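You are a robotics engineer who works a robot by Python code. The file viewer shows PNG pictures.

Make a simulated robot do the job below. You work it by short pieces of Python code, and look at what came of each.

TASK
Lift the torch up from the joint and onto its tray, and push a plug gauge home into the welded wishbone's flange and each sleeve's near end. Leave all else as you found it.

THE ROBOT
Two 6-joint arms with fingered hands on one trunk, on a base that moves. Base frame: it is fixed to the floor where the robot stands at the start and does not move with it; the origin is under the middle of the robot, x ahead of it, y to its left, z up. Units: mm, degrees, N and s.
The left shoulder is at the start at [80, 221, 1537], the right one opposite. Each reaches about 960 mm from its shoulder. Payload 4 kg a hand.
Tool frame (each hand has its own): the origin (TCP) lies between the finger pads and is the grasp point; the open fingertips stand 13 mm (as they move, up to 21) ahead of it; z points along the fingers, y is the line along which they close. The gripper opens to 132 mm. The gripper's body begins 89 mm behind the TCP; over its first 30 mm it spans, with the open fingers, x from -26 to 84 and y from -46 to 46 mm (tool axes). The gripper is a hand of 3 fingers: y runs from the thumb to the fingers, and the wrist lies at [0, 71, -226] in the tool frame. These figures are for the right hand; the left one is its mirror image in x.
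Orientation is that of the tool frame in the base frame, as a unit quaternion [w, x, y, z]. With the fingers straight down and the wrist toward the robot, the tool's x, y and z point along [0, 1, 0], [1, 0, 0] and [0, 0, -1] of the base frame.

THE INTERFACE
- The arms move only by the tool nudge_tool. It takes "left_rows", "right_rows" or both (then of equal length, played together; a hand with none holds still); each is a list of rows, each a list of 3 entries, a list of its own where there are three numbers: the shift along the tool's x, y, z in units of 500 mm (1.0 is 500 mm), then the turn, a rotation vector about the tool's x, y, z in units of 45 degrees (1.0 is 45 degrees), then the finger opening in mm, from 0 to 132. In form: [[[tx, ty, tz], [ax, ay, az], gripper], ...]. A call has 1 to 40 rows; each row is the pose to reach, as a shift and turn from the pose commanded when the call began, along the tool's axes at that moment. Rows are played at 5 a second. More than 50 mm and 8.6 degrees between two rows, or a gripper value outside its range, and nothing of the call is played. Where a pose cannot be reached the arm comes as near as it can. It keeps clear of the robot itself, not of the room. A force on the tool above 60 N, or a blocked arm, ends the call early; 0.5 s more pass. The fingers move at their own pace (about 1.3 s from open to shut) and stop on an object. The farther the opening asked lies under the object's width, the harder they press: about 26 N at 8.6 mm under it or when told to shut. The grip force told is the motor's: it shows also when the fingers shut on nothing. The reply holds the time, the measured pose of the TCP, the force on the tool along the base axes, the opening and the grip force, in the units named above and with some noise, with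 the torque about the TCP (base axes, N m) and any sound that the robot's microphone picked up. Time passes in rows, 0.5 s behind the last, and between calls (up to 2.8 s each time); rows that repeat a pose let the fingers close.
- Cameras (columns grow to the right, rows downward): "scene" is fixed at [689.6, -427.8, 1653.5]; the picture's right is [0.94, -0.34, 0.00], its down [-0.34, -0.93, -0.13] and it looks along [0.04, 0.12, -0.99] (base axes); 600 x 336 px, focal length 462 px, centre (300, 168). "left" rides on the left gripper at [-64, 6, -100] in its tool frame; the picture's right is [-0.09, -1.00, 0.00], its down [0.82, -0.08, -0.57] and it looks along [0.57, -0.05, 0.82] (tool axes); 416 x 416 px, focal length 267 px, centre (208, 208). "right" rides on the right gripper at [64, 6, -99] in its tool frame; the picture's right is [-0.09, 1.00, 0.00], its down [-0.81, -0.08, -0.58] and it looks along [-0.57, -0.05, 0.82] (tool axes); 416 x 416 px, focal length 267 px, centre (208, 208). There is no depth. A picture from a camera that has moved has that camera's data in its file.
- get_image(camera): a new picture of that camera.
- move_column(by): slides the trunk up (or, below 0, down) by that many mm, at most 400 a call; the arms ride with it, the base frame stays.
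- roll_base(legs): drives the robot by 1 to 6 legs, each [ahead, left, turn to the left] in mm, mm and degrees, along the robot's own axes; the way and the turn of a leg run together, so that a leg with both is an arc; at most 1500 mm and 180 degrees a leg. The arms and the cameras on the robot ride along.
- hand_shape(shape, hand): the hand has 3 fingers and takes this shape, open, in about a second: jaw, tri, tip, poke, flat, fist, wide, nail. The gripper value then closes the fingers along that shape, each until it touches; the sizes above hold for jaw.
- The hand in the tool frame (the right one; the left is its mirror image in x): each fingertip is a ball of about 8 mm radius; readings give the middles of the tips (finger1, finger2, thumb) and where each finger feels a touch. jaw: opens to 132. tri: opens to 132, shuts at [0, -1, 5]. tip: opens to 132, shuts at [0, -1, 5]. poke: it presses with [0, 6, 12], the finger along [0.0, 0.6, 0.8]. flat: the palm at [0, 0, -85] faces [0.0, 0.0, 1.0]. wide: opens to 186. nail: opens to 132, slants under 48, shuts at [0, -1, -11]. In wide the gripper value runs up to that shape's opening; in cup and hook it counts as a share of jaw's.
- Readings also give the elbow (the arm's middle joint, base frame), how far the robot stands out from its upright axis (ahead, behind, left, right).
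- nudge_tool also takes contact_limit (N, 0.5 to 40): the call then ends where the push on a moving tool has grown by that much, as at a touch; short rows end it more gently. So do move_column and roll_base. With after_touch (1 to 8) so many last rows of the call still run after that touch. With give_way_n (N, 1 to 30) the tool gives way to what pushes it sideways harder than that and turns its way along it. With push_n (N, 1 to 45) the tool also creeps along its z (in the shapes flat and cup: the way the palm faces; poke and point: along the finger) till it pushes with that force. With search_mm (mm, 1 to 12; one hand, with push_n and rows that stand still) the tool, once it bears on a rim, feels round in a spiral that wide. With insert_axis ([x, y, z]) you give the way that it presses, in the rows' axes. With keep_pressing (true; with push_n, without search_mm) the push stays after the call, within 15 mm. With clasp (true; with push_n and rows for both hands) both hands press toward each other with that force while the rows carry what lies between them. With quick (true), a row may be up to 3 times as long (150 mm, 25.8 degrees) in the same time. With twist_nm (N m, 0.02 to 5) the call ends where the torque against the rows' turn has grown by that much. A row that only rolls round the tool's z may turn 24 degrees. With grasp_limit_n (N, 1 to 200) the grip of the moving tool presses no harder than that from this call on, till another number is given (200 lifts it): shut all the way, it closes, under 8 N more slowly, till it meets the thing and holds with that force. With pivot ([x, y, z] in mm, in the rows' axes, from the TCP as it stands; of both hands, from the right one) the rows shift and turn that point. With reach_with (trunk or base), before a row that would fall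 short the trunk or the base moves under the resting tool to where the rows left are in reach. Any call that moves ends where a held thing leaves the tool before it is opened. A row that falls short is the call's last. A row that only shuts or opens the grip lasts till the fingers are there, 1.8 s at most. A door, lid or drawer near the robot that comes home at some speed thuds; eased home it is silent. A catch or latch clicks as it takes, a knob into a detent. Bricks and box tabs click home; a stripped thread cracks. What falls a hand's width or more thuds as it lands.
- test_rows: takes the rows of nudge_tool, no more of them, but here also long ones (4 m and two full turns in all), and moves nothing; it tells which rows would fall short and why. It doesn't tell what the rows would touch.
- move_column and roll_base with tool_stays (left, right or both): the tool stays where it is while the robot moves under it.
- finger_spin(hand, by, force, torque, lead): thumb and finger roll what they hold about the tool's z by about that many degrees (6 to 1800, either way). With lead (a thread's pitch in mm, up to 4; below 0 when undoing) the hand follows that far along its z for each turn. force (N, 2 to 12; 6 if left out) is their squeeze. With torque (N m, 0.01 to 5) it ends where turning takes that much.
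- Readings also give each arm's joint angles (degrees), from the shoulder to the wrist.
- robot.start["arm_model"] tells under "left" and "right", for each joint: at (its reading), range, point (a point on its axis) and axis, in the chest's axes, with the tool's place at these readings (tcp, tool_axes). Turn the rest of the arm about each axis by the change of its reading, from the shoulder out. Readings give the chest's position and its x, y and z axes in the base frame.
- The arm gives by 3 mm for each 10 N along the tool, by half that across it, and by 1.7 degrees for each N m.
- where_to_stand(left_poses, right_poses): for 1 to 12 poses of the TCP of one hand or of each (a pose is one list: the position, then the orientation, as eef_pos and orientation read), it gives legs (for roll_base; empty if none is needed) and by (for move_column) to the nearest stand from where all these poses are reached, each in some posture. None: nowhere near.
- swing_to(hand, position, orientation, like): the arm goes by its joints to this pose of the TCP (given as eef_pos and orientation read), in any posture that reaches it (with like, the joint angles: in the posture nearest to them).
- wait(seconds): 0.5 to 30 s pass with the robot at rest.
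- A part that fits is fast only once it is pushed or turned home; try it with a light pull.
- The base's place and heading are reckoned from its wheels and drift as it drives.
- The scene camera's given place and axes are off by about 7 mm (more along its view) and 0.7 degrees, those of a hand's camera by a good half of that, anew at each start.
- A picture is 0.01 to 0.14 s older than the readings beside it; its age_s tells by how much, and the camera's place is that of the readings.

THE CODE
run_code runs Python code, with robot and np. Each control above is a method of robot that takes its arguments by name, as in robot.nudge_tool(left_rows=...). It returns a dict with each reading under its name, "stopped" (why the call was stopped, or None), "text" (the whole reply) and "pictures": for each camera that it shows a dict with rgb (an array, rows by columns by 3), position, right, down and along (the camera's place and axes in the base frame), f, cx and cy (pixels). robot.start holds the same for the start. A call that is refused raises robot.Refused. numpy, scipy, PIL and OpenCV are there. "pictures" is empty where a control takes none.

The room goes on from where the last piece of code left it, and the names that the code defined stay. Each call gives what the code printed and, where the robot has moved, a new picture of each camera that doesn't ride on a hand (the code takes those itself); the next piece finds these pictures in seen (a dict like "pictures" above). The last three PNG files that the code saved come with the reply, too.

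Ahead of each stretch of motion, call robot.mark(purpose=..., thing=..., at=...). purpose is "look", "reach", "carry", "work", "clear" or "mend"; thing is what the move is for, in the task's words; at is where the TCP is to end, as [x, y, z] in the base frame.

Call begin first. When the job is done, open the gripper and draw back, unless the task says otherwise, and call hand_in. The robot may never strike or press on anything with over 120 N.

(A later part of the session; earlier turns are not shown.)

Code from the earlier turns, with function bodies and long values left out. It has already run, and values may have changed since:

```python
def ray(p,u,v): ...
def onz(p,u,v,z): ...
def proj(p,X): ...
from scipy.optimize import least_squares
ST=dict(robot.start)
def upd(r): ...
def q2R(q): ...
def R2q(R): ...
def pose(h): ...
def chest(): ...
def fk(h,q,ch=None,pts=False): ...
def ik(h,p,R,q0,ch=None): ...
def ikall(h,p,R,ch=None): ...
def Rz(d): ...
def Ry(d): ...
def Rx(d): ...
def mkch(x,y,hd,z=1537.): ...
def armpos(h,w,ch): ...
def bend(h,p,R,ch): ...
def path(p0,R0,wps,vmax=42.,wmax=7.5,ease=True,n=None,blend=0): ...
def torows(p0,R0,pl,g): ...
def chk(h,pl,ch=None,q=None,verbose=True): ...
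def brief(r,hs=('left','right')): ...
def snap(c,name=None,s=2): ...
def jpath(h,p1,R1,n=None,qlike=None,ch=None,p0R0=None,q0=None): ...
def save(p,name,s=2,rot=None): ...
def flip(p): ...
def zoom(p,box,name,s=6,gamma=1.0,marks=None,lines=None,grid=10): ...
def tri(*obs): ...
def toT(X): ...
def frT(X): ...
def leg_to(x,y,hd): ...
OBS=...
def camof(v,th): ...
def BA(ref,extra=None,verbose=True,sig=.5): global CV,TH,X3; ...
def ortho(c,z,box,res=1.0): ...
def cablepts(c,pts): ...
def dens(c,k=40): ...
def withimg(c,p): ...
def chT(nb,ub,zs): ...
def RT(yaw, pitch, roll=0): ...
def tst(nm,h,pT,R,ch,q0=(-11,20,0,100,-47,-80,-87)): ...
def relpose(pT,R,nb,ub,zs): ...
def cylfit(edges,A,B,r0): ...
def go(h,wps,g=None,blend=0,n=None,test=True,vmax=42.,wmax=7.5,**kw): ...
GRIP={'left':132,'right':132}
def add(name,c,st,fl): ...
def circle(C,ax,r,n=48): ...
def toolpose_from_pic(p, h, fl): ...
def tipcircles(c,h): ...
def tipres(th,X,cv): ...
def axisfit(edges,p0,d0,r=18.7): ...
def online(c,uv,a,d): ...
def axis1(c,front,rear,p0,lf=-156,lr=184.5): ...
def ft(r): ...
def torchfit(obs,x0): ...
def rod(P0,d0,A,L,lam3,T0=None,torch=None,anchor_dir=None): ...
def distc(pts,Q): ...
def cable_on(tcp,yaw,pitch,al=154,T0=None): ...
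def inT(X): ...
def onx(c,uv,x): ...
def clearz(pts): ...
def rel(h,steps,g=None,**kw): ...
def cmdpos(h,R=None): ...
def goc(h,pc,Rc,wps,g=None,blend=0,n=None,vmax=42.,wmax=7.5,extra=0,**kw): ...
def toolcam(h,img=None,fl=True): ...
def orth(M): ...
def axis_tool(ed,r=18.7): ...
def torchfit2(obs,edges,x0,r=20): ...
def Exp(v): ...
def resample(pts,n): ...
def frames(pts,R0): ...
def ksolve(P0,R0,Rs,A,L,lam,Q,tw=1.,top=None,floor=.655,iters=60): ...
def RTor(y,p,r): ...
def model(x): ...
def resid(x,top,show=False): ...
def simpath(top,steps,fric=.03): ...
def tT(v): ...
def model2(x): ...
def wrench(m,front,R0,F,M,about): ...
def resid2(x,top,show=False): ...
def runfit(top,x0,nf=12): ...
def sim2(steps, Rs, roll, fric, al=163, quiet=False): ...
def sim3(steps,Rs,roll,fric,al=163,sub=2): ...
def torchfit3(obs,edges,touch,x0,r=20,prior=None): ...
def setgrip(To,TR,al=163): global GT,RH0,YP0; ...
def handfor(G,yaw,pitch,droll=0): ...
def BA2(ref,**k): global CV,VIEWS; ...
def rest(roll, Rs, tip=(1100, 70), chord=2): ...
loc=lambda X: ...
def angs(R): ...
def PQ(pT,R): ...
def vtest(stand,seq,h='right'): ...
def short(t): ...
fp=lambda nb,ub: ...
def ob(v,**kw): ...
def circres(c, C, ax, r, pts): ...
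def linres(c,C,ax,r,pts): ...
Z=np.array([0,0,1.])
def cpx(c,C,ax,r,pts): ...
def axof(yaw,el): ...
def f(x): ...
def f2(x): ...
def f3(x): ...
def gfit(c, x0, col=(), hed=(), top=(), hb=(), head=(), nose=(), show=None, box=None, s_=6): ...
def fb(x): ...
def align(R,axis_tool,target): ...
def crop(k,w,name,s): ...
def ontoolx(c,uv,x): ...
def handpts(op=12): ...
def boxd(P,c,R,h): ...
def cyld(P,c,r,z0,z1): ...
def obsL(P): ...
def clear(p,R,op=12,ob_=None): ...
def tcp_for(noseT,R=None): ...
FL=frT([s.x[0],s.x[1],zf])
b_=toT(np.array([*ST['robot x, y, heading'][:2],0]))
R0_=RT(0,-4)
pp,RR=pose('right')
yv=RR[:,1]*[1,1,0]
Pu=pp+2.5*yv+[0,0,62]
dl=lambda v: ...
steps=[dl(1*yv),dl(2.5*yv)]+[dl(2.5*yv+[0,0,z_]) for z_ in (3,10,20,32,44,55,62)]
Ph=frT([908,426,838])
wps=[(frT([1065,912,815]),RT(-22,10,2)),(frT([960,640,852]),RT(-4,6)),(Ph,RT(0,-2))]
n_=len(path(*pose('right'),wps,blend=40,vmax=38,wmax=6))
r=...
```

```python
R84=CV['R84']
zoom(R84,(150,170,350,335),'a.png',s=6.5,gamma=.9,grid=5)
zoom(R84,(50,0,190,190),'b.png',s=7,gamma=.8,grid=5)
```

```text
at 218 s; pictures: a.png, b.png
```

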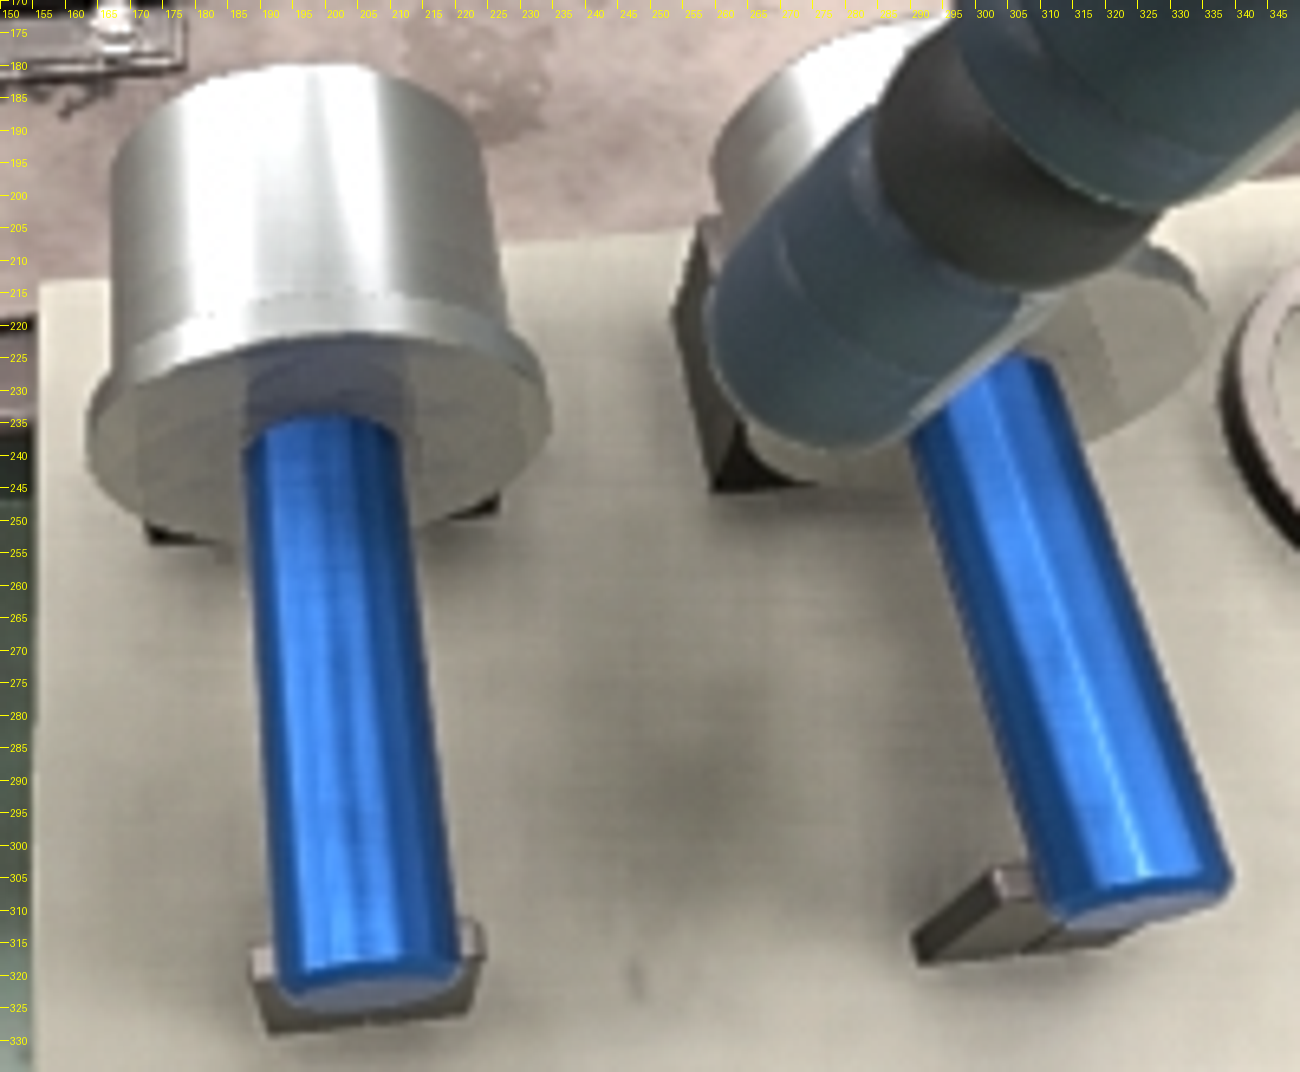

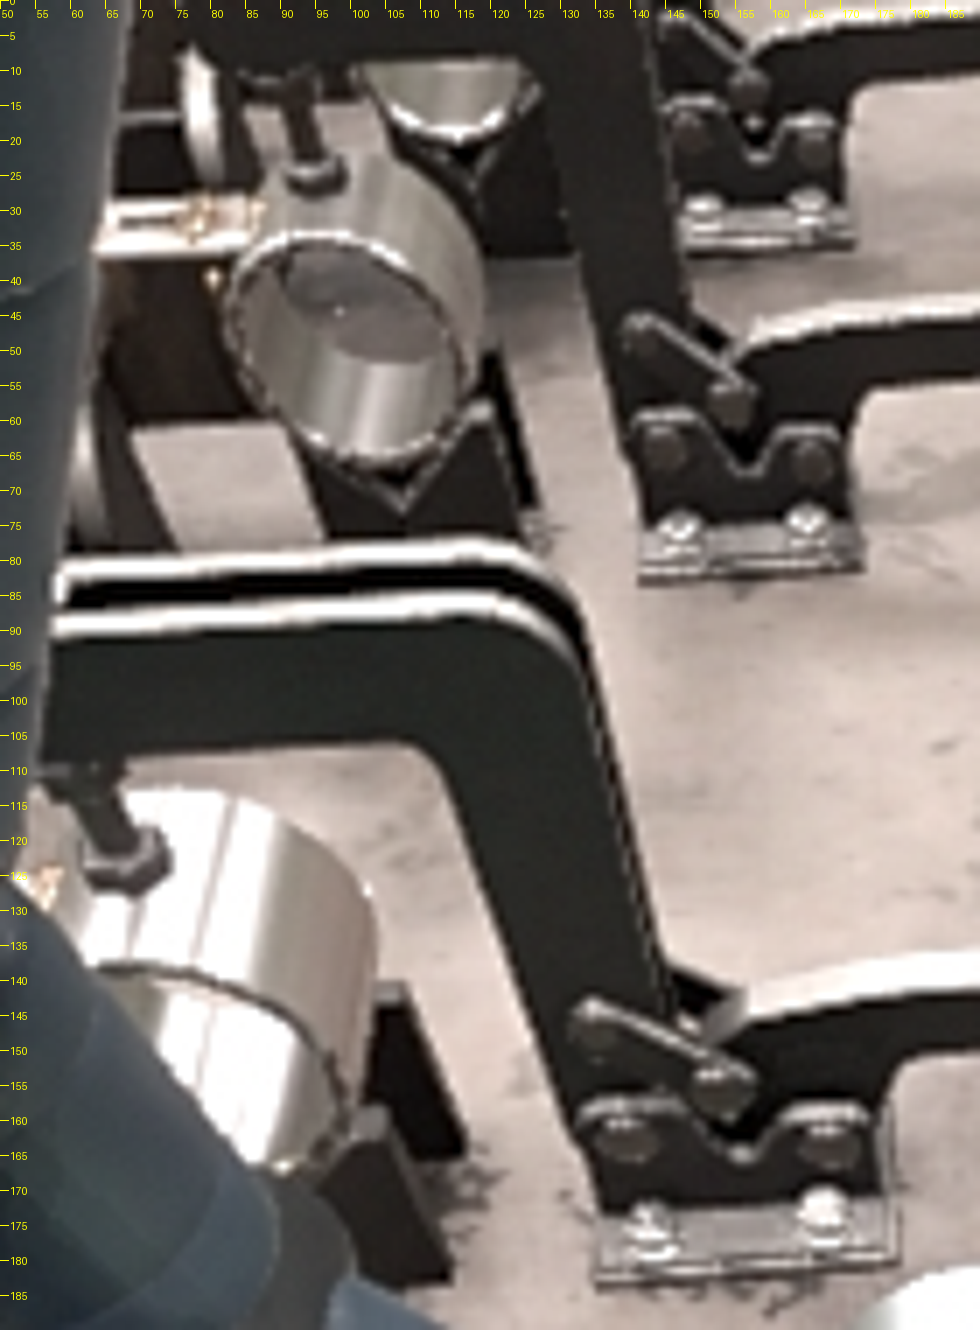

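```python
ob('R84',bolt1=(177.3,397.7),gplate=(156,213.5),boltA=(270,149),cbolt=(167.5,172.5),lever1=(260.5,131.7),railhole=(65.3,402),gplate2=(390.3,194),lever2=(233,41),g1end=(206,322.7),g2end=(325,309.5))
ob('R82',boltB=(338,351.3),tack2=(365,313.5),fh_near=(261.3,348.5),fh_far=(175.7,262.7),pcorner=(303.5,286))
BA2(6,verbose=False)
print({k:TH[k].round(2) for k in TH if k in('right','R84','scene')})
for k in ['bolt1','gplate','gplate2','boltA','cbolt','railhole','lever1','lever2','g1end','g2end','sl1','sl2','fh_far']:
    print('%-10s'%k,toT(X3[k]).round(1),{v:round(float(np.linalg.norm(proj(CV[v],X3[k])-uv)),1) for v,uv in OBS[k].items()})
R84=CV['R84'];R64=CV['R64'];R69=CV['R69']
def gworld(x0,views):
    def f(x):
        C=frT(x[:3]); a=axof(x[3],x[4]); o=[]
        for c,D in views:
            if 'col' in D: o.append(cpx(c,C,a,26,D['col']))
            if 'hed' in D: o.append(linres(c,C,a,8.9,D['hed'])*1.5)
            if 'hb' in D: o.append(cpx(c,C,a,8.9,D['hb']))
            if 'head' in D: o.append(linres(c,C,a,22.8,D['head'])*1.2)
            if 'end' in D: o.append(proj(c,C-57*a)-D['end'])
        return np.concatenate(o)
    s=least_squares(f,x0,loss='soft_l1'); print(s.x.round(1),'rms %.2f'%np.sqrt((s.fun**2).mean())); return s.x
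HG1=gworld([934,426,762,0,0],[(R84,dict(col=[(164,238),(170,230),(183,224),(199,221.3),(215,222),(228,226),(234.3,234),(230,243),(218,249.5),(172,249)],hed=[(187.3,245),(189.7,280),(192.3,315),(212,240),(216.3,280),(220.3,313)],hb=[(190,236.5),(200,233.5),(208,235)],head=[(167,200),(167,222),(225,197),(227.5,218)],end=(206,322.7))),
  (R64,dict(col=[(5,319.5),(20,323),(33,331),(40,341),(36,348),(25,354.5)],hed=[(15,344),(2,372)],hb=[(5,333),(13,336)]))])
HG2=gworld([934,351,762,0,0],[(R84,dict(col=[(325,212),(333,216),(335.5,222),(329,231),(319,237)],hed=[(291,240),(300,273),(309.5,305),(313,230),(325,263),(338,301)],end=(325,309.5))),
  (R64,dict(col=[(65,325),(70,314),(82,306),(97,303),(112,306),(122,313),(126,322),(120,333),(108,339),(72,335)],hed=[(84,326),(77.5,355),(71,385),(106,325),(101.5,355),(96.5,386)],hb=[(89,318.5),(96,316.5),(103,318.5)],end=(82,393))),
  (R69,dict(col=[(42,279),(57,274),(75,271.5),(93,274),(104,281),(108,290),(101,302),(88,312)],hed=[(54.5,300),(53.5,340),(53,380),(82.5,298),(85,335),(87.5,370)]))])
L=[]
for x in (HG1,HG2):
    C=frT(x[:3]); a=axof(x[3],x[4]); L+=[circle(C+a*d,a,r_) for d,r_ in [(0,26),(35.5,22.8),(-57,7.4)]]
zoom(R84,(150,170,350,335),'a.png',s=6.5,gamma=.9,grid=5,lines=L)
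```

```text
{'scene': array([-2.17,  8.97,  0.89, -1.18,  0.21,  0.37]), 'right': array([-4.64,  2.63,  0.81,  0.3 , -0.15,  0.17]), 'R84': array([-0.04,  0.03,  0.  ,  0.05,  0.04, -0.02])}
bolt1      [839.  449.3 727.1] {'S': 0.2, 'R1': 0.1, 'R84': 0.1}
gplate     [982.2 464.  725.3] {'S': 0.3, 'L2': 0.1, 'R3': 0.1, 'R84': 0.1}
gplate2    [982.1 234.4 725.2] {'S': 0.4, 'R3': 0.4, 'R64': 0.3, 'R69': 0.3, 'R67': 0.3, 'R84': 0.1}
boltA      [1133.7  304.   643.5] {'S': 0.2, 'R1': 0.4, 'R3': 0.1, 'L2': 0.2, 'R64': 0.4, 'R62': 0.1, 'R67': 0.2, 'R84': 0.1}
cbolt      [1094.   460.5  651. ] {'S': 0.3, 'L2': 0.6, 'R3': 0.3, 'R64': 0.9, 'R84': 0.9}
railhole   [843.9 524.4 718.8] {'S': 0.4, 'R1': 0.2, 'L0': 0.5, 'R84': 0.1}
lever1     [1112.8  331.5  697.8] {'S': 0.4, 'R1': 0.4, 'L2': 0.8, 'R3': 0.3, 'R64': 0.1, 'R67': 0.5, 'R84': 0.6}
lever2     [1359.  331.  695.] {'R1': 0.5, 'L2': 0.6, 'R3': 0.1, 'L41': 0.1, 'L37': 0.1, 'R38': 0.3, 'R64': 0.4, 'L65': 0.6, 'R69': 0.5, 'R84': 0.2}
g1end      [876.4 426.8 761.7] {'S': 0.4, 'R1': 1.0, 'R84': 0.2}
g2end      [876.6 351.1 761.9] {'S': 0.4, 'R1': 0.7, 'R84': 0.1}
sl1        [1093.3  565.7  699.1] {'R1': 0.6, 'L0': 0.5, 'L2': 0.2, 'R3': 0.3}
sl2        [1338.3  565.2  698.3] {'R1': 0.1, 'L2': 0.2, 'R3': 0.2}
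fh_far     [1189.8  916.1  687.2] {'L2': 0.2, 'R3': 0.6, 'R82': 0.1}
[932.7 426.3 763.1  -0.4   0.1] rms 0.71
[933.  351.4 762.8   0.1   0.2] rms 0.66
at 218 s; pictures: a.png
```

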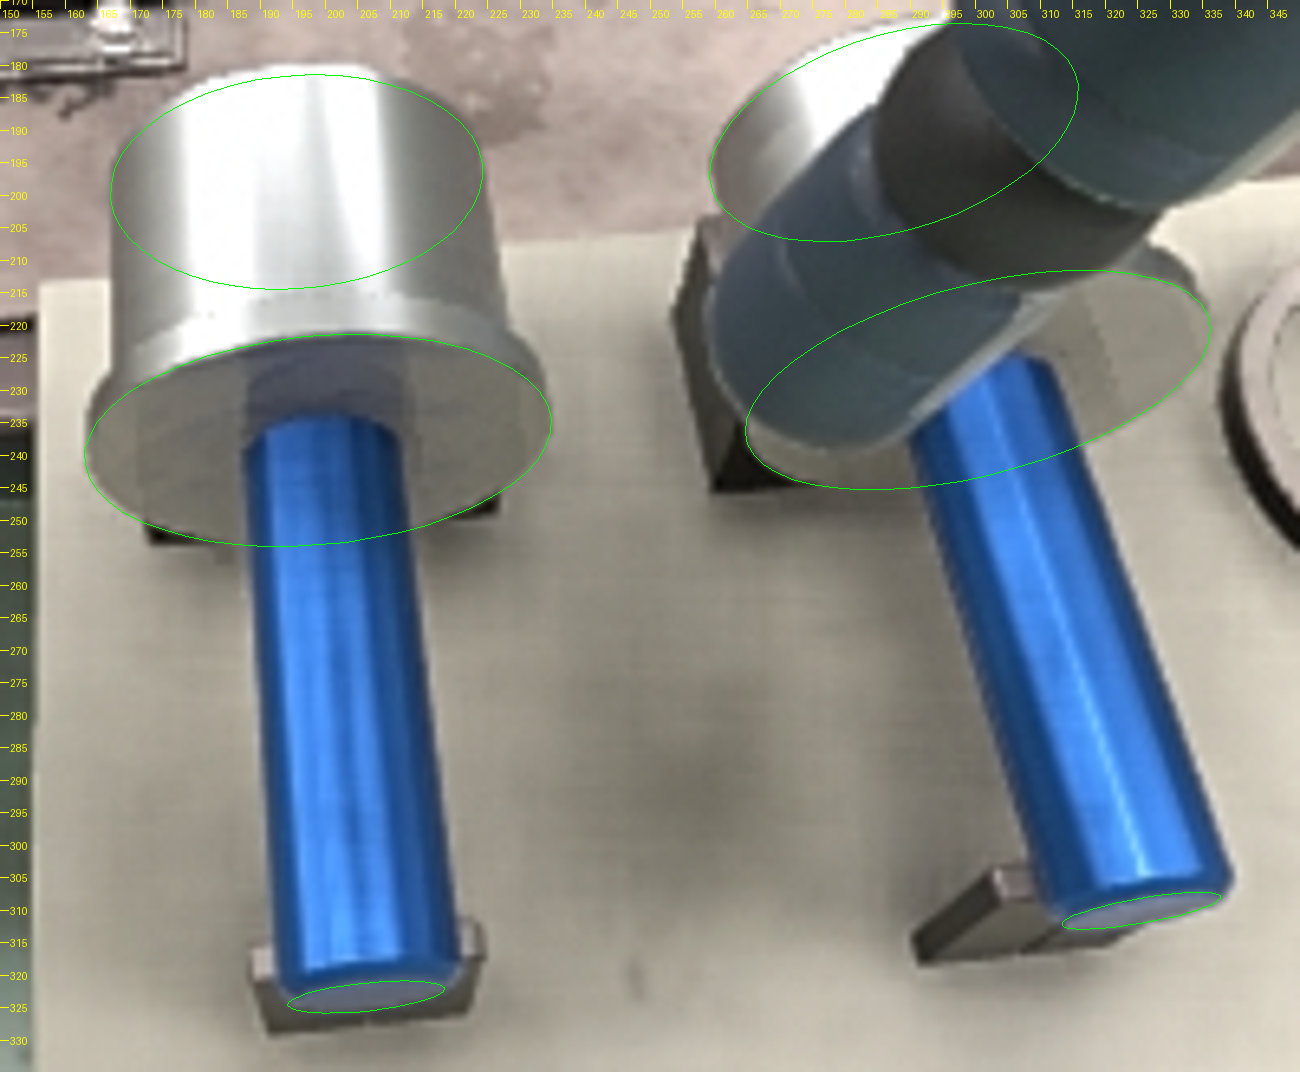

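```python
Rg=RT(0,-4); Pg=frT([HG1[0]-24,HG1[1]+.3,765.6])
robot.mark(purpose='reach',thing='plug gauge',at=Pg.tolist())
r=go('right',[(Pg+frT([-2,0,25]),Rg),(Pg,Rg)],blend=10,vmax=12,g=48)
if r:
    add('R85','right',6,True)
    zoom(CV['R85'],(60,90,340,350),'a.png',s=4.6,gamma=.9,grid=10,lines=L)
```

```text
t 220.0 stopped: None
right [905.7, -434.8, 765.4] [-0.033, 0.43, 0.902, 0.017] F [0.0, 0.2, 0.1] T [0.0, 0.0, 0.01] w 48.3 0.0 q [52.8, -3.1, 0.0, 119.0, -25.8, -84.5, -148.9]
base [1172.9, 132.5, -50.7] chest [1172.5, 130.2, 1252.4]
  > right joints allow a turn about the tool's z of: [50.0, -20.0]
TCP in table frame [908.6 428.6 765.4] tips [[12.3, 31.7, 4.4], [-12.3, 31.8, 4.7], [0.6, -33.6, 3.7]]
pic 85 right [ 873.4 -387.9  869. ] [ 0.28  -0.43  -0.858]
at 220 s; pictures: scene, a.png
```

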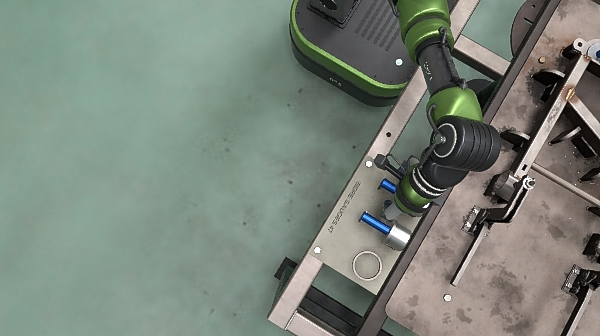

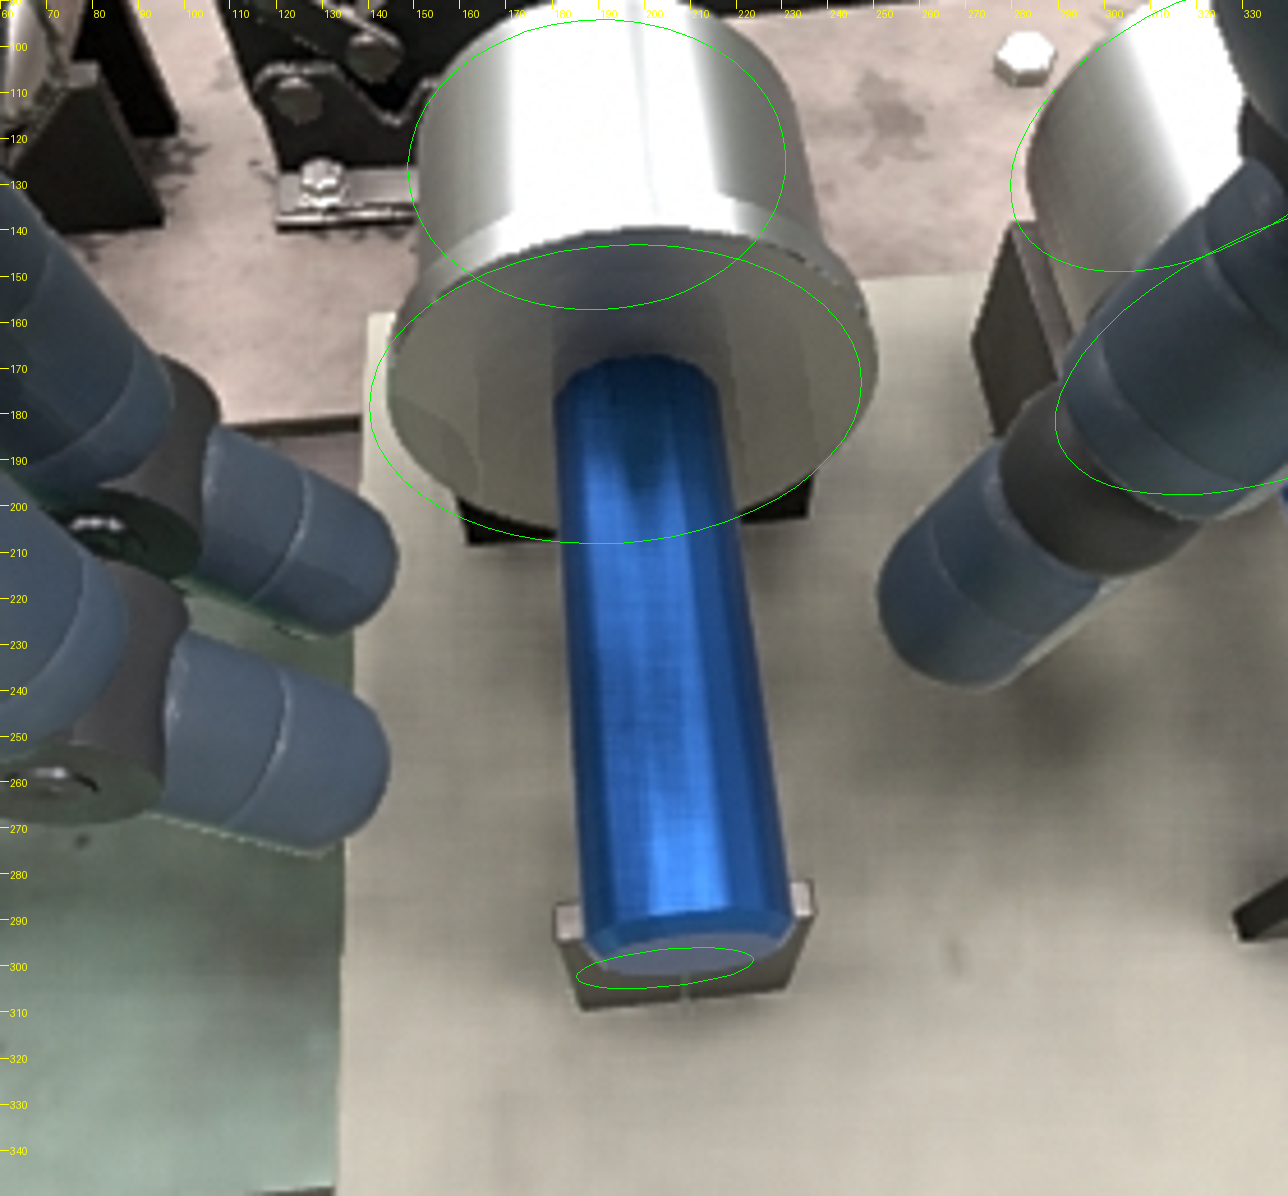

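```python
def tfit(img,x0,col=(),hed=(),top=(),hb=(),head=(),nose=(),end=None,show=None,box=None,s_=5):
    c=toolcam('right',img)
    def g(x):
        a_=np.array(x0[3:],float); a_/=np.linalg.norm(a_); e1=np.cross(a_,[0,1,0]); e1/=np.linalg.norm(e1); v=a_+x[3]*e1+x[4]*np.cross(e1,a_)
        return x[:3],v/np.linalg.norm(v)
    def f(x):
        C,a=g(x); o=[]
        if len(col): o.append(cpx(c,C,a,25.8,col))
        if len(hed): o.append(linres(c,C,a,8.9,hed)*2)
        if len(top): o.append(cpx(c,C-56.7*a,a,7.4,top))
        if len(hb): o.append(cpx(c,C,a,8.9,hb))
        if len(head): o.append(linres(c,C,a,22.7,head)*1.5)
        if len(nose): o.append(cpx(c,C+37*a,a,22.7,nose)*.5)
        if end is not None: o.append(proj(c,C-56.7*a)-end)
        return np.concatenate(o)
    s=least_squares(f,[*x0[:3],0,0],loss='soft_l1'); C,a=g(s.x); RR=pose('right')[1]; aw=toT(RR@a)
    print('tool: collar',C.round(1),'axis',a.round(3),'| yaw %.1f elev %.1f'%(np.degrees(np.arctan2(aw[1],aw[0])),np.degrees(np.arcsin(aw[2]))),'rms %.2f'%np.sqrt((s.fun**2).mean()))
    if show: zoom(c,box,show,s=s_,gamma=.8,grid=5,lines=[circle(C+a*d,a,r_) for d,r_ in [(0,25.8),(5,25.8),(37,22.7),(-56.7,7.4),(0,8.9)]])
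    return C,a
R85=CV['R85']
GC,GA=tfit(R85,[-24,0,1,-1,0,-.07],col=[(144,175),(148,162),(162,149.5),(180,142),(200,139.3),(222,142),(240,151),(250,165),(247,182),(236,194),(224,200.5),(172,203),(155,194)],
 hed=[(180.3,182),(183.5,235),(186.7,288),(216.7,180),(224.5,233),(232.3,285)],hb=[(184,172),(192,168),(200,167),(209,169),(214,173)],head=[(151,125),(151.3,142),(234.5,120),(237.5,140)],end=(210,297.5),show='a.png',box=(120,85,280,320))
print('rod at x=0',(GC-GA*GC[0]/GA[0]).round(1))
```

```text
tool: collar [-24.4  -2.3  -1. ] axis [-0.998  0.002 -0.068] | yaw 0.1 elev -0.3 rms 0.47
rod at x=0 [ 0.  -2.3  0.7]
at 220 s; pictures: a.png
```

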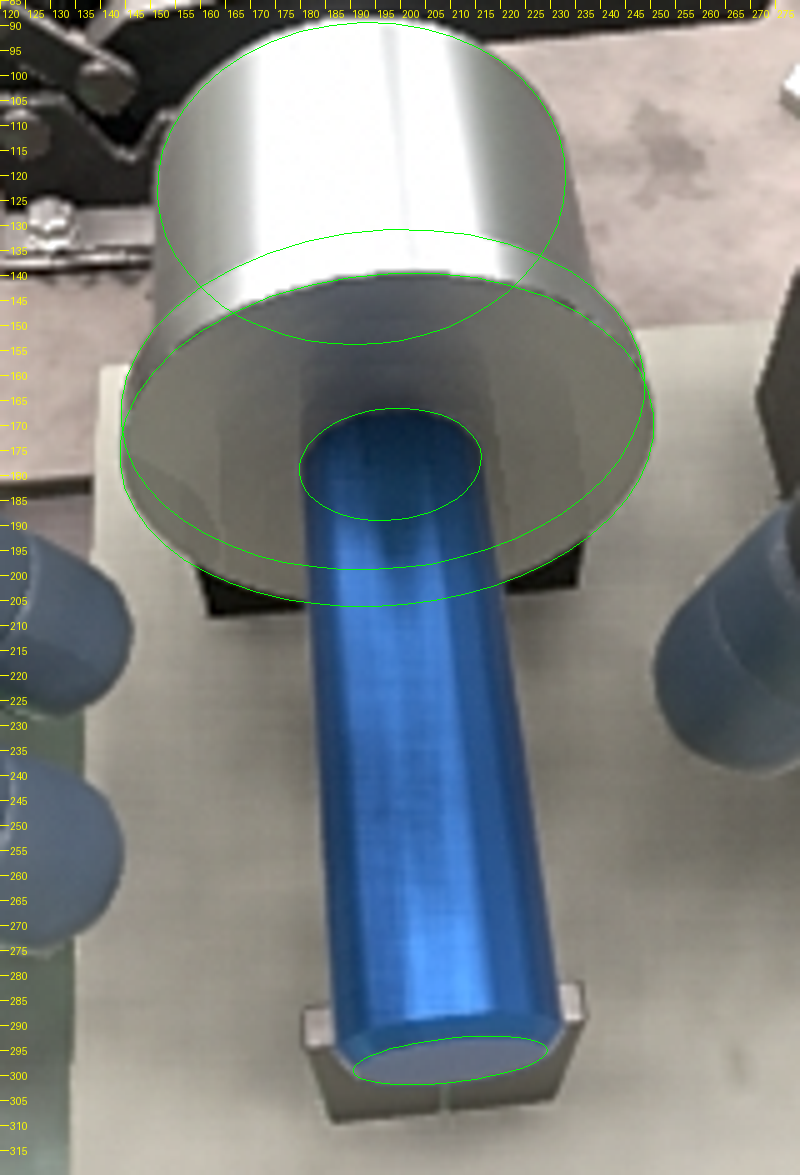

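```python
robot.mark(purpose='reach',thing='plug gauge',at=pose('right')[0].tolist())
r=rel('right',[(-1,-2,-1)]*6,g=[34,26,20,12,0,0]); ft(r)
robot.mark(purpose='carry',thing='plug gauge',at=(pose('right')[0]+[0,0,12]).tolist())
up=pose('right')[1].T@Z
r=rel('right',[up*2,up*6,up*10,up*12],g=0); ft(r)
add('R86','right',6,True); c=toolcam('right',CV['R86']); C=GC+[1,2,1]
zoom(c,(110,75,290,330),'a.png',s=5,gamma=.8,grid=5,lines=[circle(C+GA*d,GA,r_) for d,r_ in [(0,25.8),(37,22.7),(-56.7,7.4)]])
```

```text
t 222.0 stopped: None
right [904.5, -438.1, 765.2] [-0.033, 0.43, 0.902, 0.017] F [-0.5, -1.0, 0.7] T [0.06, -0.06, -0.01] w 19.7 26.0 q [53.0, -2.7, 0.0, 118.7, -25.6, -84.5, -149.1]
base [1172.9, 132.5, -50.7] chest [1172.5, 130.1, 1252.4]
  > right_touch: [[11.6, 9.2, 4.5], [-10.6, 9.4, 3.3], [0.4, -7.9, 2.8]]
  > right joints allow a turn about the tool's z of: [50.0, -20.0]
TCP in table frame [910.4 425.6 765.2] tips [[11.5, 14.8, 4.5], [-12.2, 14.8, 3.7], [-0.3, -13.8, 2.4]]
T-frame F [ 0.461 -1.019  0.7  ] T [ 0.084  0.009 -0.01 ] | tool F [-0.409 -1.016 -0.735] T [-0.085  0.009  0.004]
t 223.2 stopped: None
right [905.0, -438.0, 776.3] [-0.037, 0.43, 0.902, 0.018] F [-0.2, -0.3, -4.0] T [0.09, 0.1, -0.01] w 19.2 25.9 q [52.8, -2.0, 0.0, 119.7, -26.0, -86.3, -150.0]
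base [1172.9, 132.5, -50.7] chest [1172.3, 129.8, 1252.4]
  > right_touch: [[10.5, 8.8, 3.4], [-11.6, 10.3, 4.1], [0.8, -8.7, 2.1]]
  > right joints allow a turn about the tool's z of: [50.0, -20.0]
TCP in table frame [910.7 426.1 776.3] tips [[11.5, 14.8, 4.5], [-12.6, 14.6, 5.0], [-0.3, -13.8, 2.4]]
T-frame F [ 0.107 -0.344 -4.   ] T [-0.021  0.133 -0.01 ] | tool F [-0.436 -0.347  3.977] T [0.02  0.133 0.012]
pic 86 right [ 872.7 -390.7  879.6] [ 0.276 -0.424 -0.862]
at 223 s; pictures: scene, a.png
```

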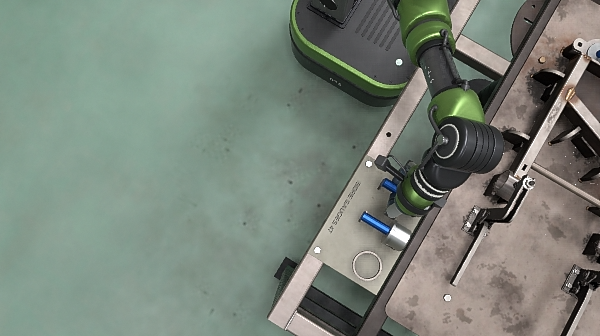

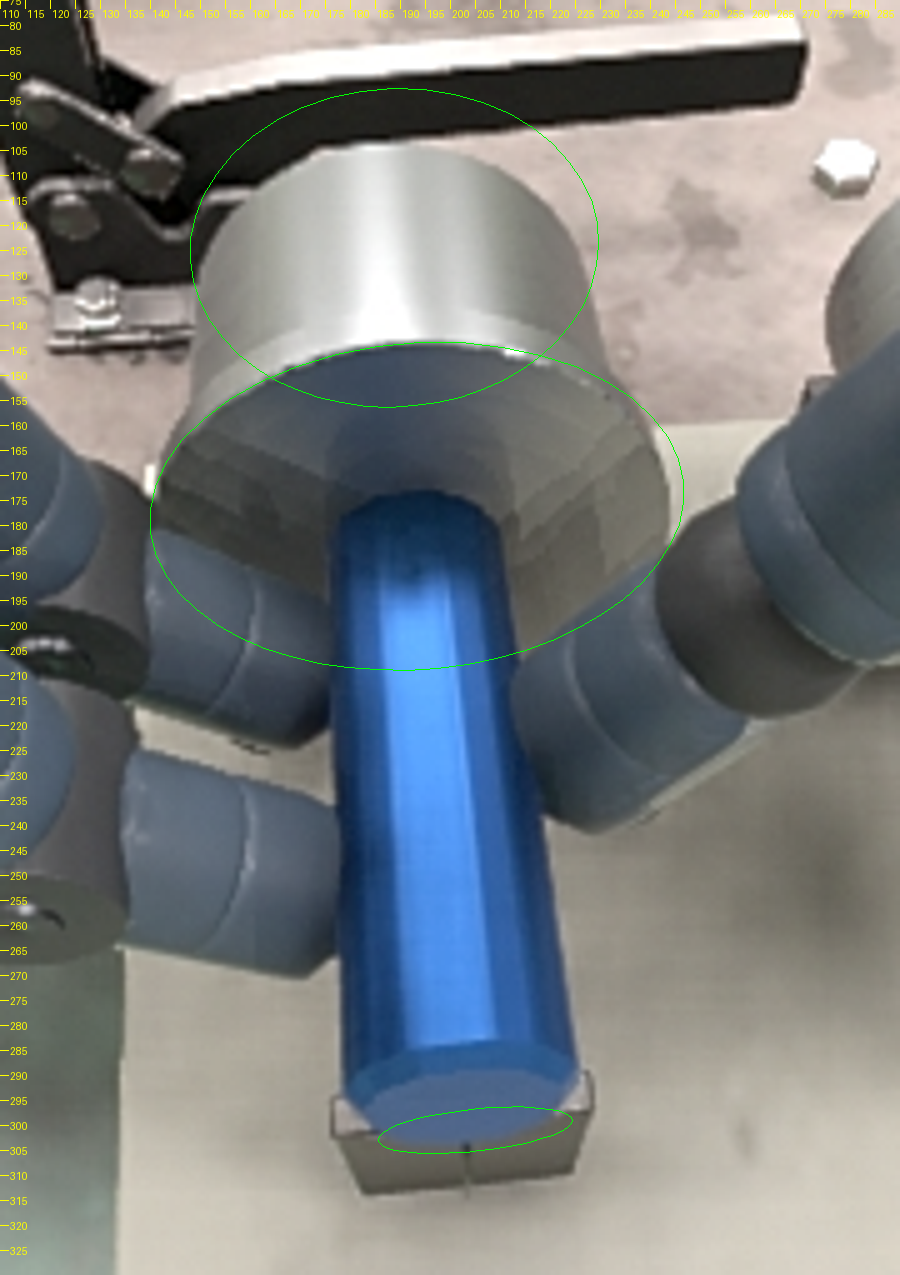

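```python
R86=CV['R86']
GC,GA=tfit(R86,[-24,0,4,-1,0,.07],col=[(141.5,172),(148,160),(162,151),(178,145.5),(197,143),(217,146.5),(233,155),(242,167),(244,180)],
 hed=[(176,185),(177,240),(178.5,288),(210,183),(219,240),(225.7,286)],hb=[(179,178),(186,174),(193,172.5),(202,174.5),(207,178)],head=[(149.5,132),(148,152),(229,132),(231.5,150)],nose=[(155,118),(170,107),(188,103.3),(208,107.5),(222,118)],end=(202.5,296),show='a.png',box=(110,75,290,330))
print('rod at x=0',(GC-GA*GC[0]/GA[0]).round(1))
pp,RR=pose('right')
for d in (-57,0,5,20,30,37): print(d,toT(pp+RR@(GC+d*GA)).round(1))
print([ (k,ST[k]) for k in ST if 'right' in k and ('force' in k or 'torque' in k)])
```

```text
tool: collar [-24.    0.5   3.3] axis [-0.998  0.002  0.063] | yaw 0.1 elev -8.3 rms 0.53
rod at x=0 [0.  0.5 1.8]
-57 [877.9 426.5 779.3]
0 [934.3 426.6 771.1]
5 [939.3 426.6 770.3]
20 [954.1 426.6 768.2]
30 [964.  426.6 766.7]
37 [971.  426.6 765.7]
[('right_force', [-0.2, -0.3, -4.0]), ('right_ft_torque', [0.09, 0.1, -0.01]), ('right_grip_force', 25.9), ('right_mean force', [-0.2, -0.16, 0.2])]
at 223 s; pictures: a.png
```

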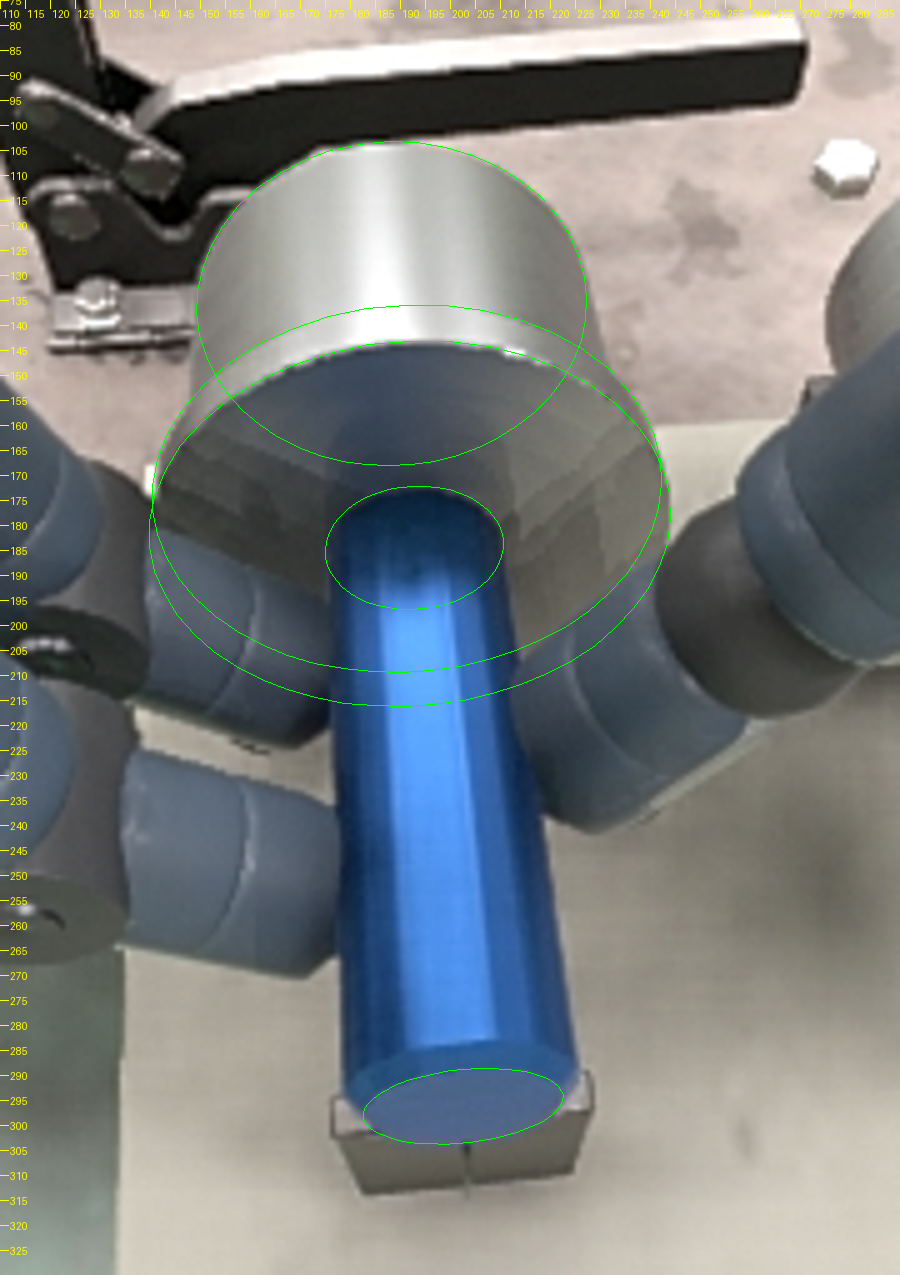

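```python
pp,RR=pose('right'); P=pp+[0,0,6]
robot.mark(purpose='carry',thing='plug gauge',at=P.tolist())
r=go('right',[(P,RT(0,4))],g=0,vmax=3,wmax=2.5,extra=0) if False else goc('right',pp,RR,[(P,RT(0,4))],g=0,vmax=3,wmax=2.5,extra=3)
ft(r); print(ST['right_mean force'])
add('R87','right',6,True); c=toolcam('right',CV['R87'])
zoom(c,(110,75,290,330),'a.png',s=5,gamma=.8,grid=5,lines=[circle(GC+GA*d,GA,r_) for d,r_ in [(0,25.8),(37,22.7),(-56.7,7.4)]])
```

```text
t 225.2 stopped: None
right [903.7, -437.2, 781.6] [0.031, 0.429, 0.903, -0.016] F [0.2, -0.7, -3.0] T [0.06, 0.03, 0.02] w 18.4 26.0 q [57.5, -4.8, 0.0, 123.8, -17.7, -82.3, -149.4]
base [1172.9, 132.5, -50.7] chest [1172.4, 130.0, 1252.4]
  > right_touch: [[10.8, 8.7, 2.9], [-10.8, 8.9, 5.9], [0.2, -7.7, 3.1]]
  > right joints allow a turn about the tool's z of: [60.0, -20.0]
TCP in table frame [909.2 425.6 781.6] tips [[11.5, 14.8, 4.5], [-10.9, 13.5, 3.8], [-0.3, -13.8, 2.4]]
T-frame F [ 0.669 -0.286 -3.   ] T [0.015 0.065 0.02 ] | tool F [-0.458 -0.28   3.04 ] T [-0.016  0.065 -0.019]
[0.67, 0.26, -3.17]
pic 87 right [ 863.9 -377.9  876.4] [ 0.354 -0.524 -0.775]
at 225 s; pictures: scene, a.png
```

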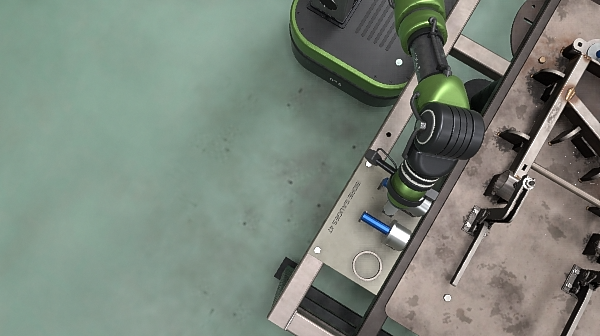

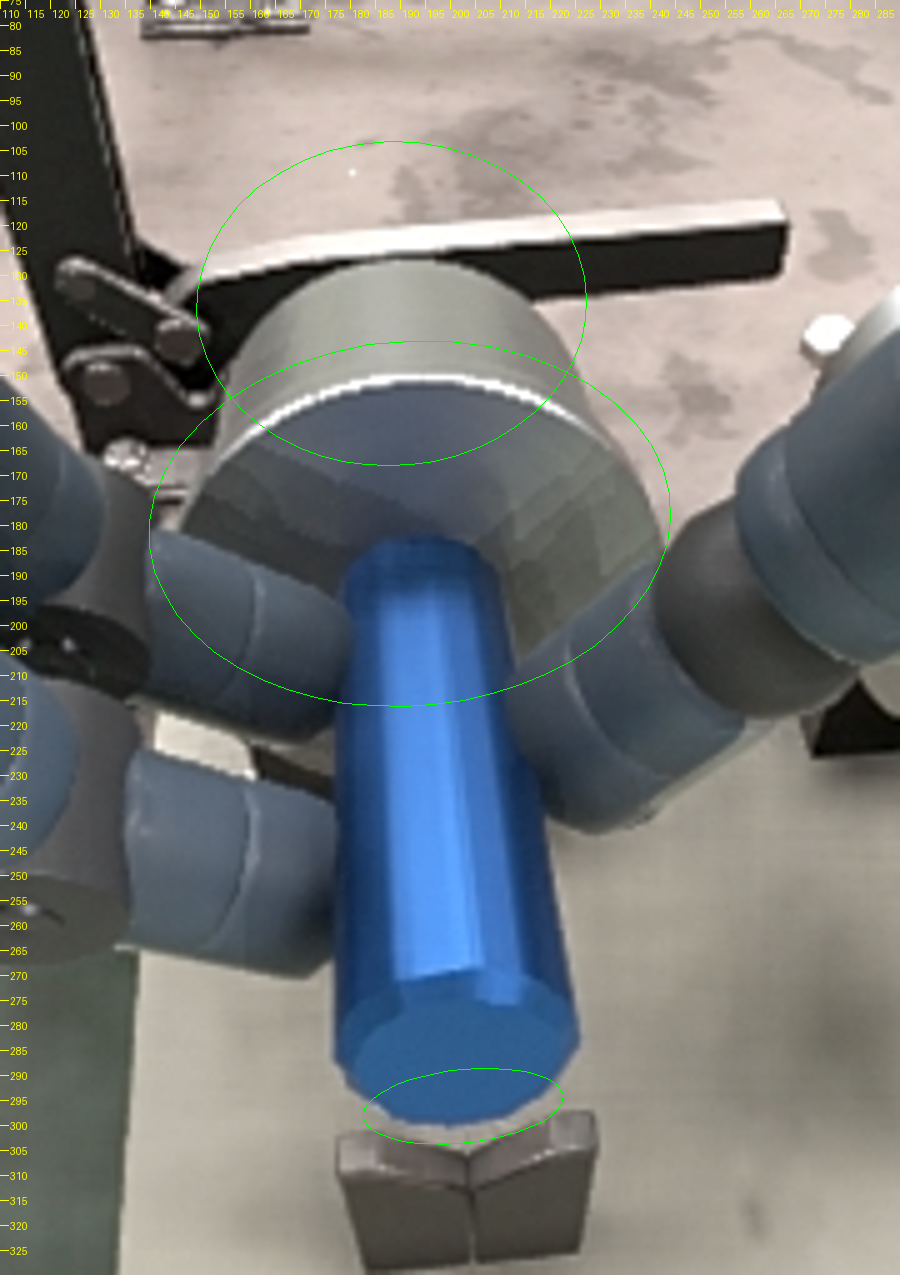

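```python
R87=CV['R87']
GC,GA=tfit(R87,[-24,0,9,-1,0,.33],col=[(147,180),(156,163),(172,153.5),(192,149.8),(212,153),(228,163),(240,180)],
 hed=[(178.5,215),(177,250),(176.5,283),(210.5,195),(218,240),(225.7,280)],hb=[(181,187),(192,182),(205,185)],nose=[(158,146),(172,132),(190,126.3),(208,130.5),(222,144)],end=(200.7,288))
rod0=GC-GA*GC[0]/GA[0]; print('rod at x=0',rod0.round(1),'collar ahead',np.linalg.norm(GC-rod0).round(1))
pp,RR=pose('right'); Rg=RT(0,-8)
P1=frT([HG1[0]-np.linalg.norm(GC-rod0),HG1[1],763.0])-Rg@rod0; print(toT(P1).round(1))
P2=frT([HG1[0]-13,HG1[1]+4,766.5])
robot.mark(purpose='mend',thing='plug gauge',at=P2.tolist())
pl=path(pp,RR,[(P1,Rg)],vmax=4.5,wmax=3); n1=len(pl)
Pm=P1+frT([0,4,0])
pl+=[(P1,Rg),(P1+frT([0,2,0]),Rg),(Pm,Rg),(Pm,Rg)]+path(Pm,Rg,[(P2,Rg)],vmax=5)
gs=[0]*n1+[24,40,53,53]+[53]*(len(pl)-n1-4)
rows=torows(pp,RR,pl,gs); print(len(rows),robot.test_rows(right_rows=rows)['text'][:60])
r=upd(robot.nudge_tool(right_rows=rows,contact_limit=12)); GRIP['right']=53; brief(r,('right',)); print(toT(pose('right')[0]).round(1))
add('R88','right',6,True); c=toolcam('right',CV['R88'])
zoom(c,(80,90,320,350),'a.png',s=5,gamma=.8,grid=5)
```

```text
tool: collar [-23.4   0.6  11.3] axis [-0.957 -0.001  0.29 ] | yaw -0.0 elev -12.9 rms 0.75
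rod at x=0 [0.  0.6 4.2] collar ahead 24.5
[908.7 425.7 767.1]
15 every row is in reach
right fingertips at the last pose, as 
t 229.0 stopped: None
right [915.5, -442.5, 769.8] [-0.059, 0.427, 0.902, 0.031] F [0.2, -0.1, 0.4] T [0.0, 0.0, 0.01] w 52.6 0.0 q [49.6, -0.9, 0.0, 117.1, -29.3, -87.5, -148.7]
base [1172.9, 132.5, -50.7] chest [1172.6, 130.2, 1252.4]
  > right joints allow a turn about the tool's z of: [50.0, -20.0]
[920.8 431.4 769.8]
pic 88 right [ 886.8 -400.4  876.8] [ 0.252 -0.388 -0.886]
at 229 s; pictures: scene, a.png
```

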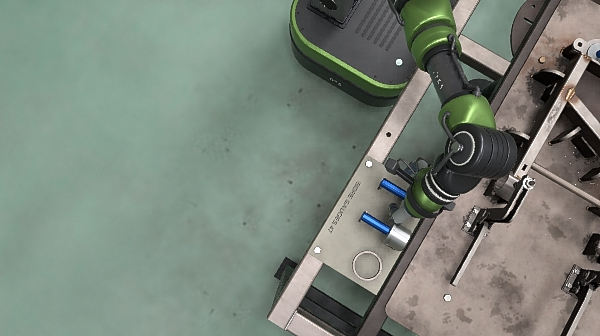

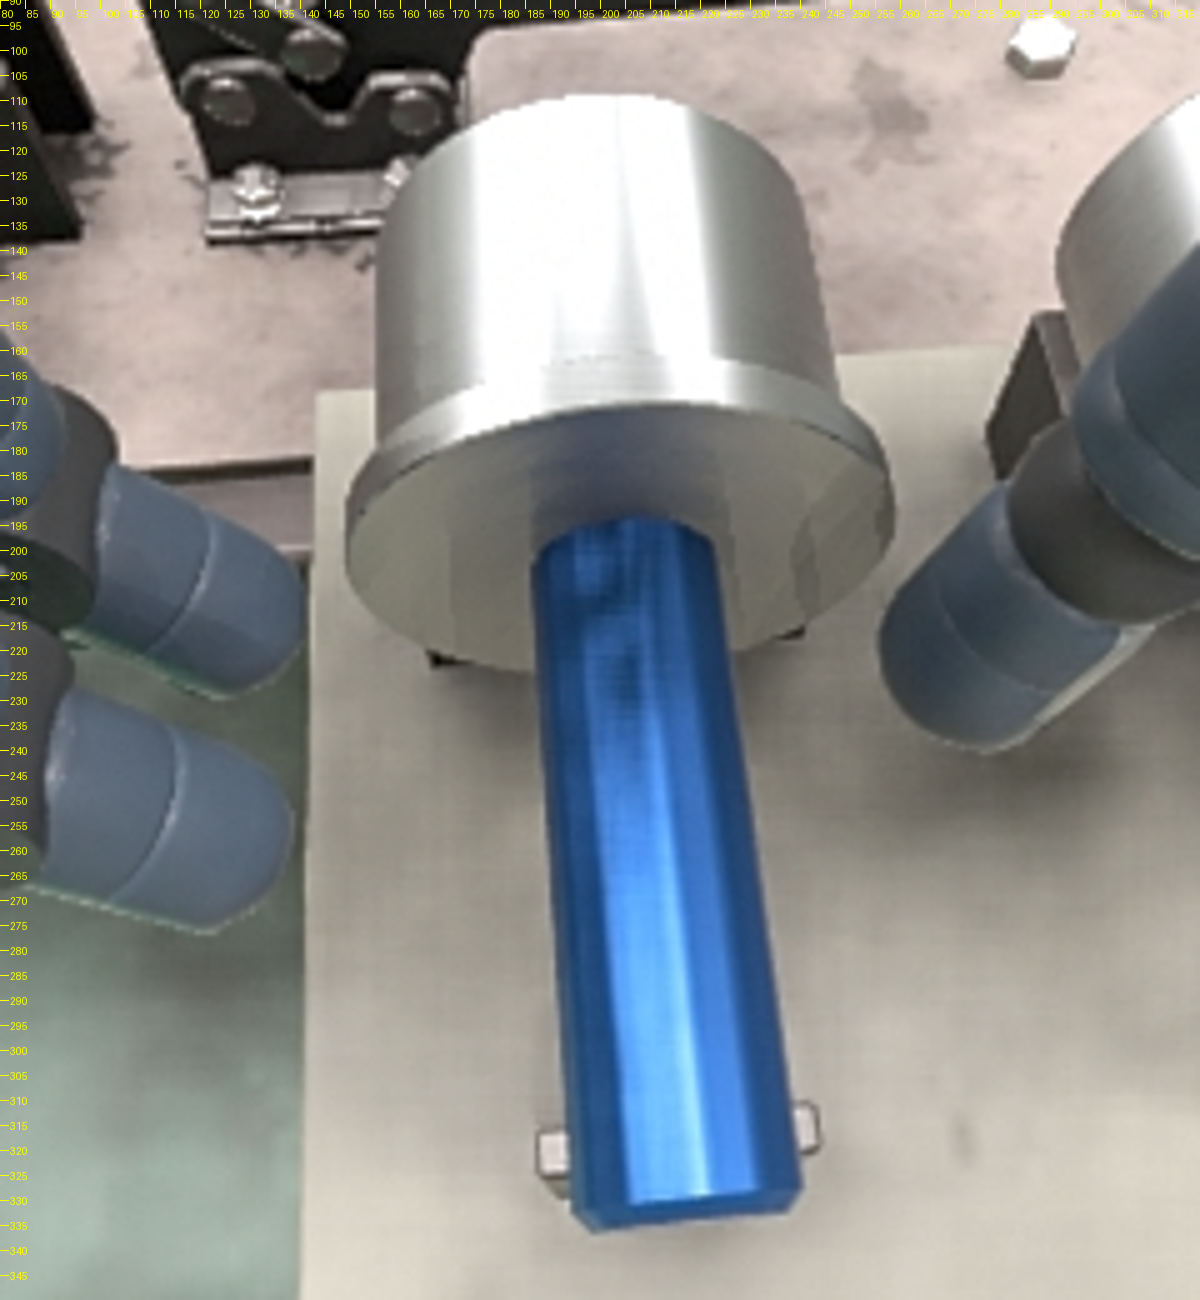

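```python
R88=CV['R88']
GC,GA=tfit(R88,[-12,-5,3,-1,0,-.14],col=[(149.5,200),(154,190),(168,179.5),(188,172.5),(210,170),(232,173),(250,181),(258.5,192),(255,203),(243,213),(230,219),(180,223),(162,217)],
 hed=[(186.3,207),(190,270),(194.3,328),(223.5,203),(232,265),(240.3,324)],hb=[(189,199),(197,194.5),(206,193),(215,194.5),(221,198)],head=[(155,148),(155.3,174),(242.5,143),(247,167)],nose=[(161,130),(178,115),(201,108.7),(222,113),(236,125)],show='a.png',box=(80,90,320,350))
rod0=GC-GA*GC[0]/GA[0]; print('rod at x=0',rod0.round(1))
c=toolcam('right',R88)
for t in ST['right_fingertips']: print(t,'d=%.1f'%((np.array(t)-GC)@GA),'px',proj(c,np.array(t)).round(1))
zoom(c,(80,150,320,300),'b.png',s=5,gamma=.8,grid=5,lines=[circle(np.array(t),np.array(t)-c['position'],8) for t in ST['right_fingertips']])
```

```text
tool: collar [-13.   -4.3   3.5] axis [-0.991 -0.002 -0.131] | yaw 0.1 elev -0.1 rms 0.52
rod at x=0 [ 0.  -4.2  5.2]
[11.3, 33.8, 5.1] d=-24.4 px [120.2 257.8]
[-12.4, 34.3, 5.4] d=-1.0 px [123.8 212.2]
[0.1, -34.9, 3.5] d=-12.9 px [273.8 220.2]
at 229 s; pictures: a.png, b.png
```

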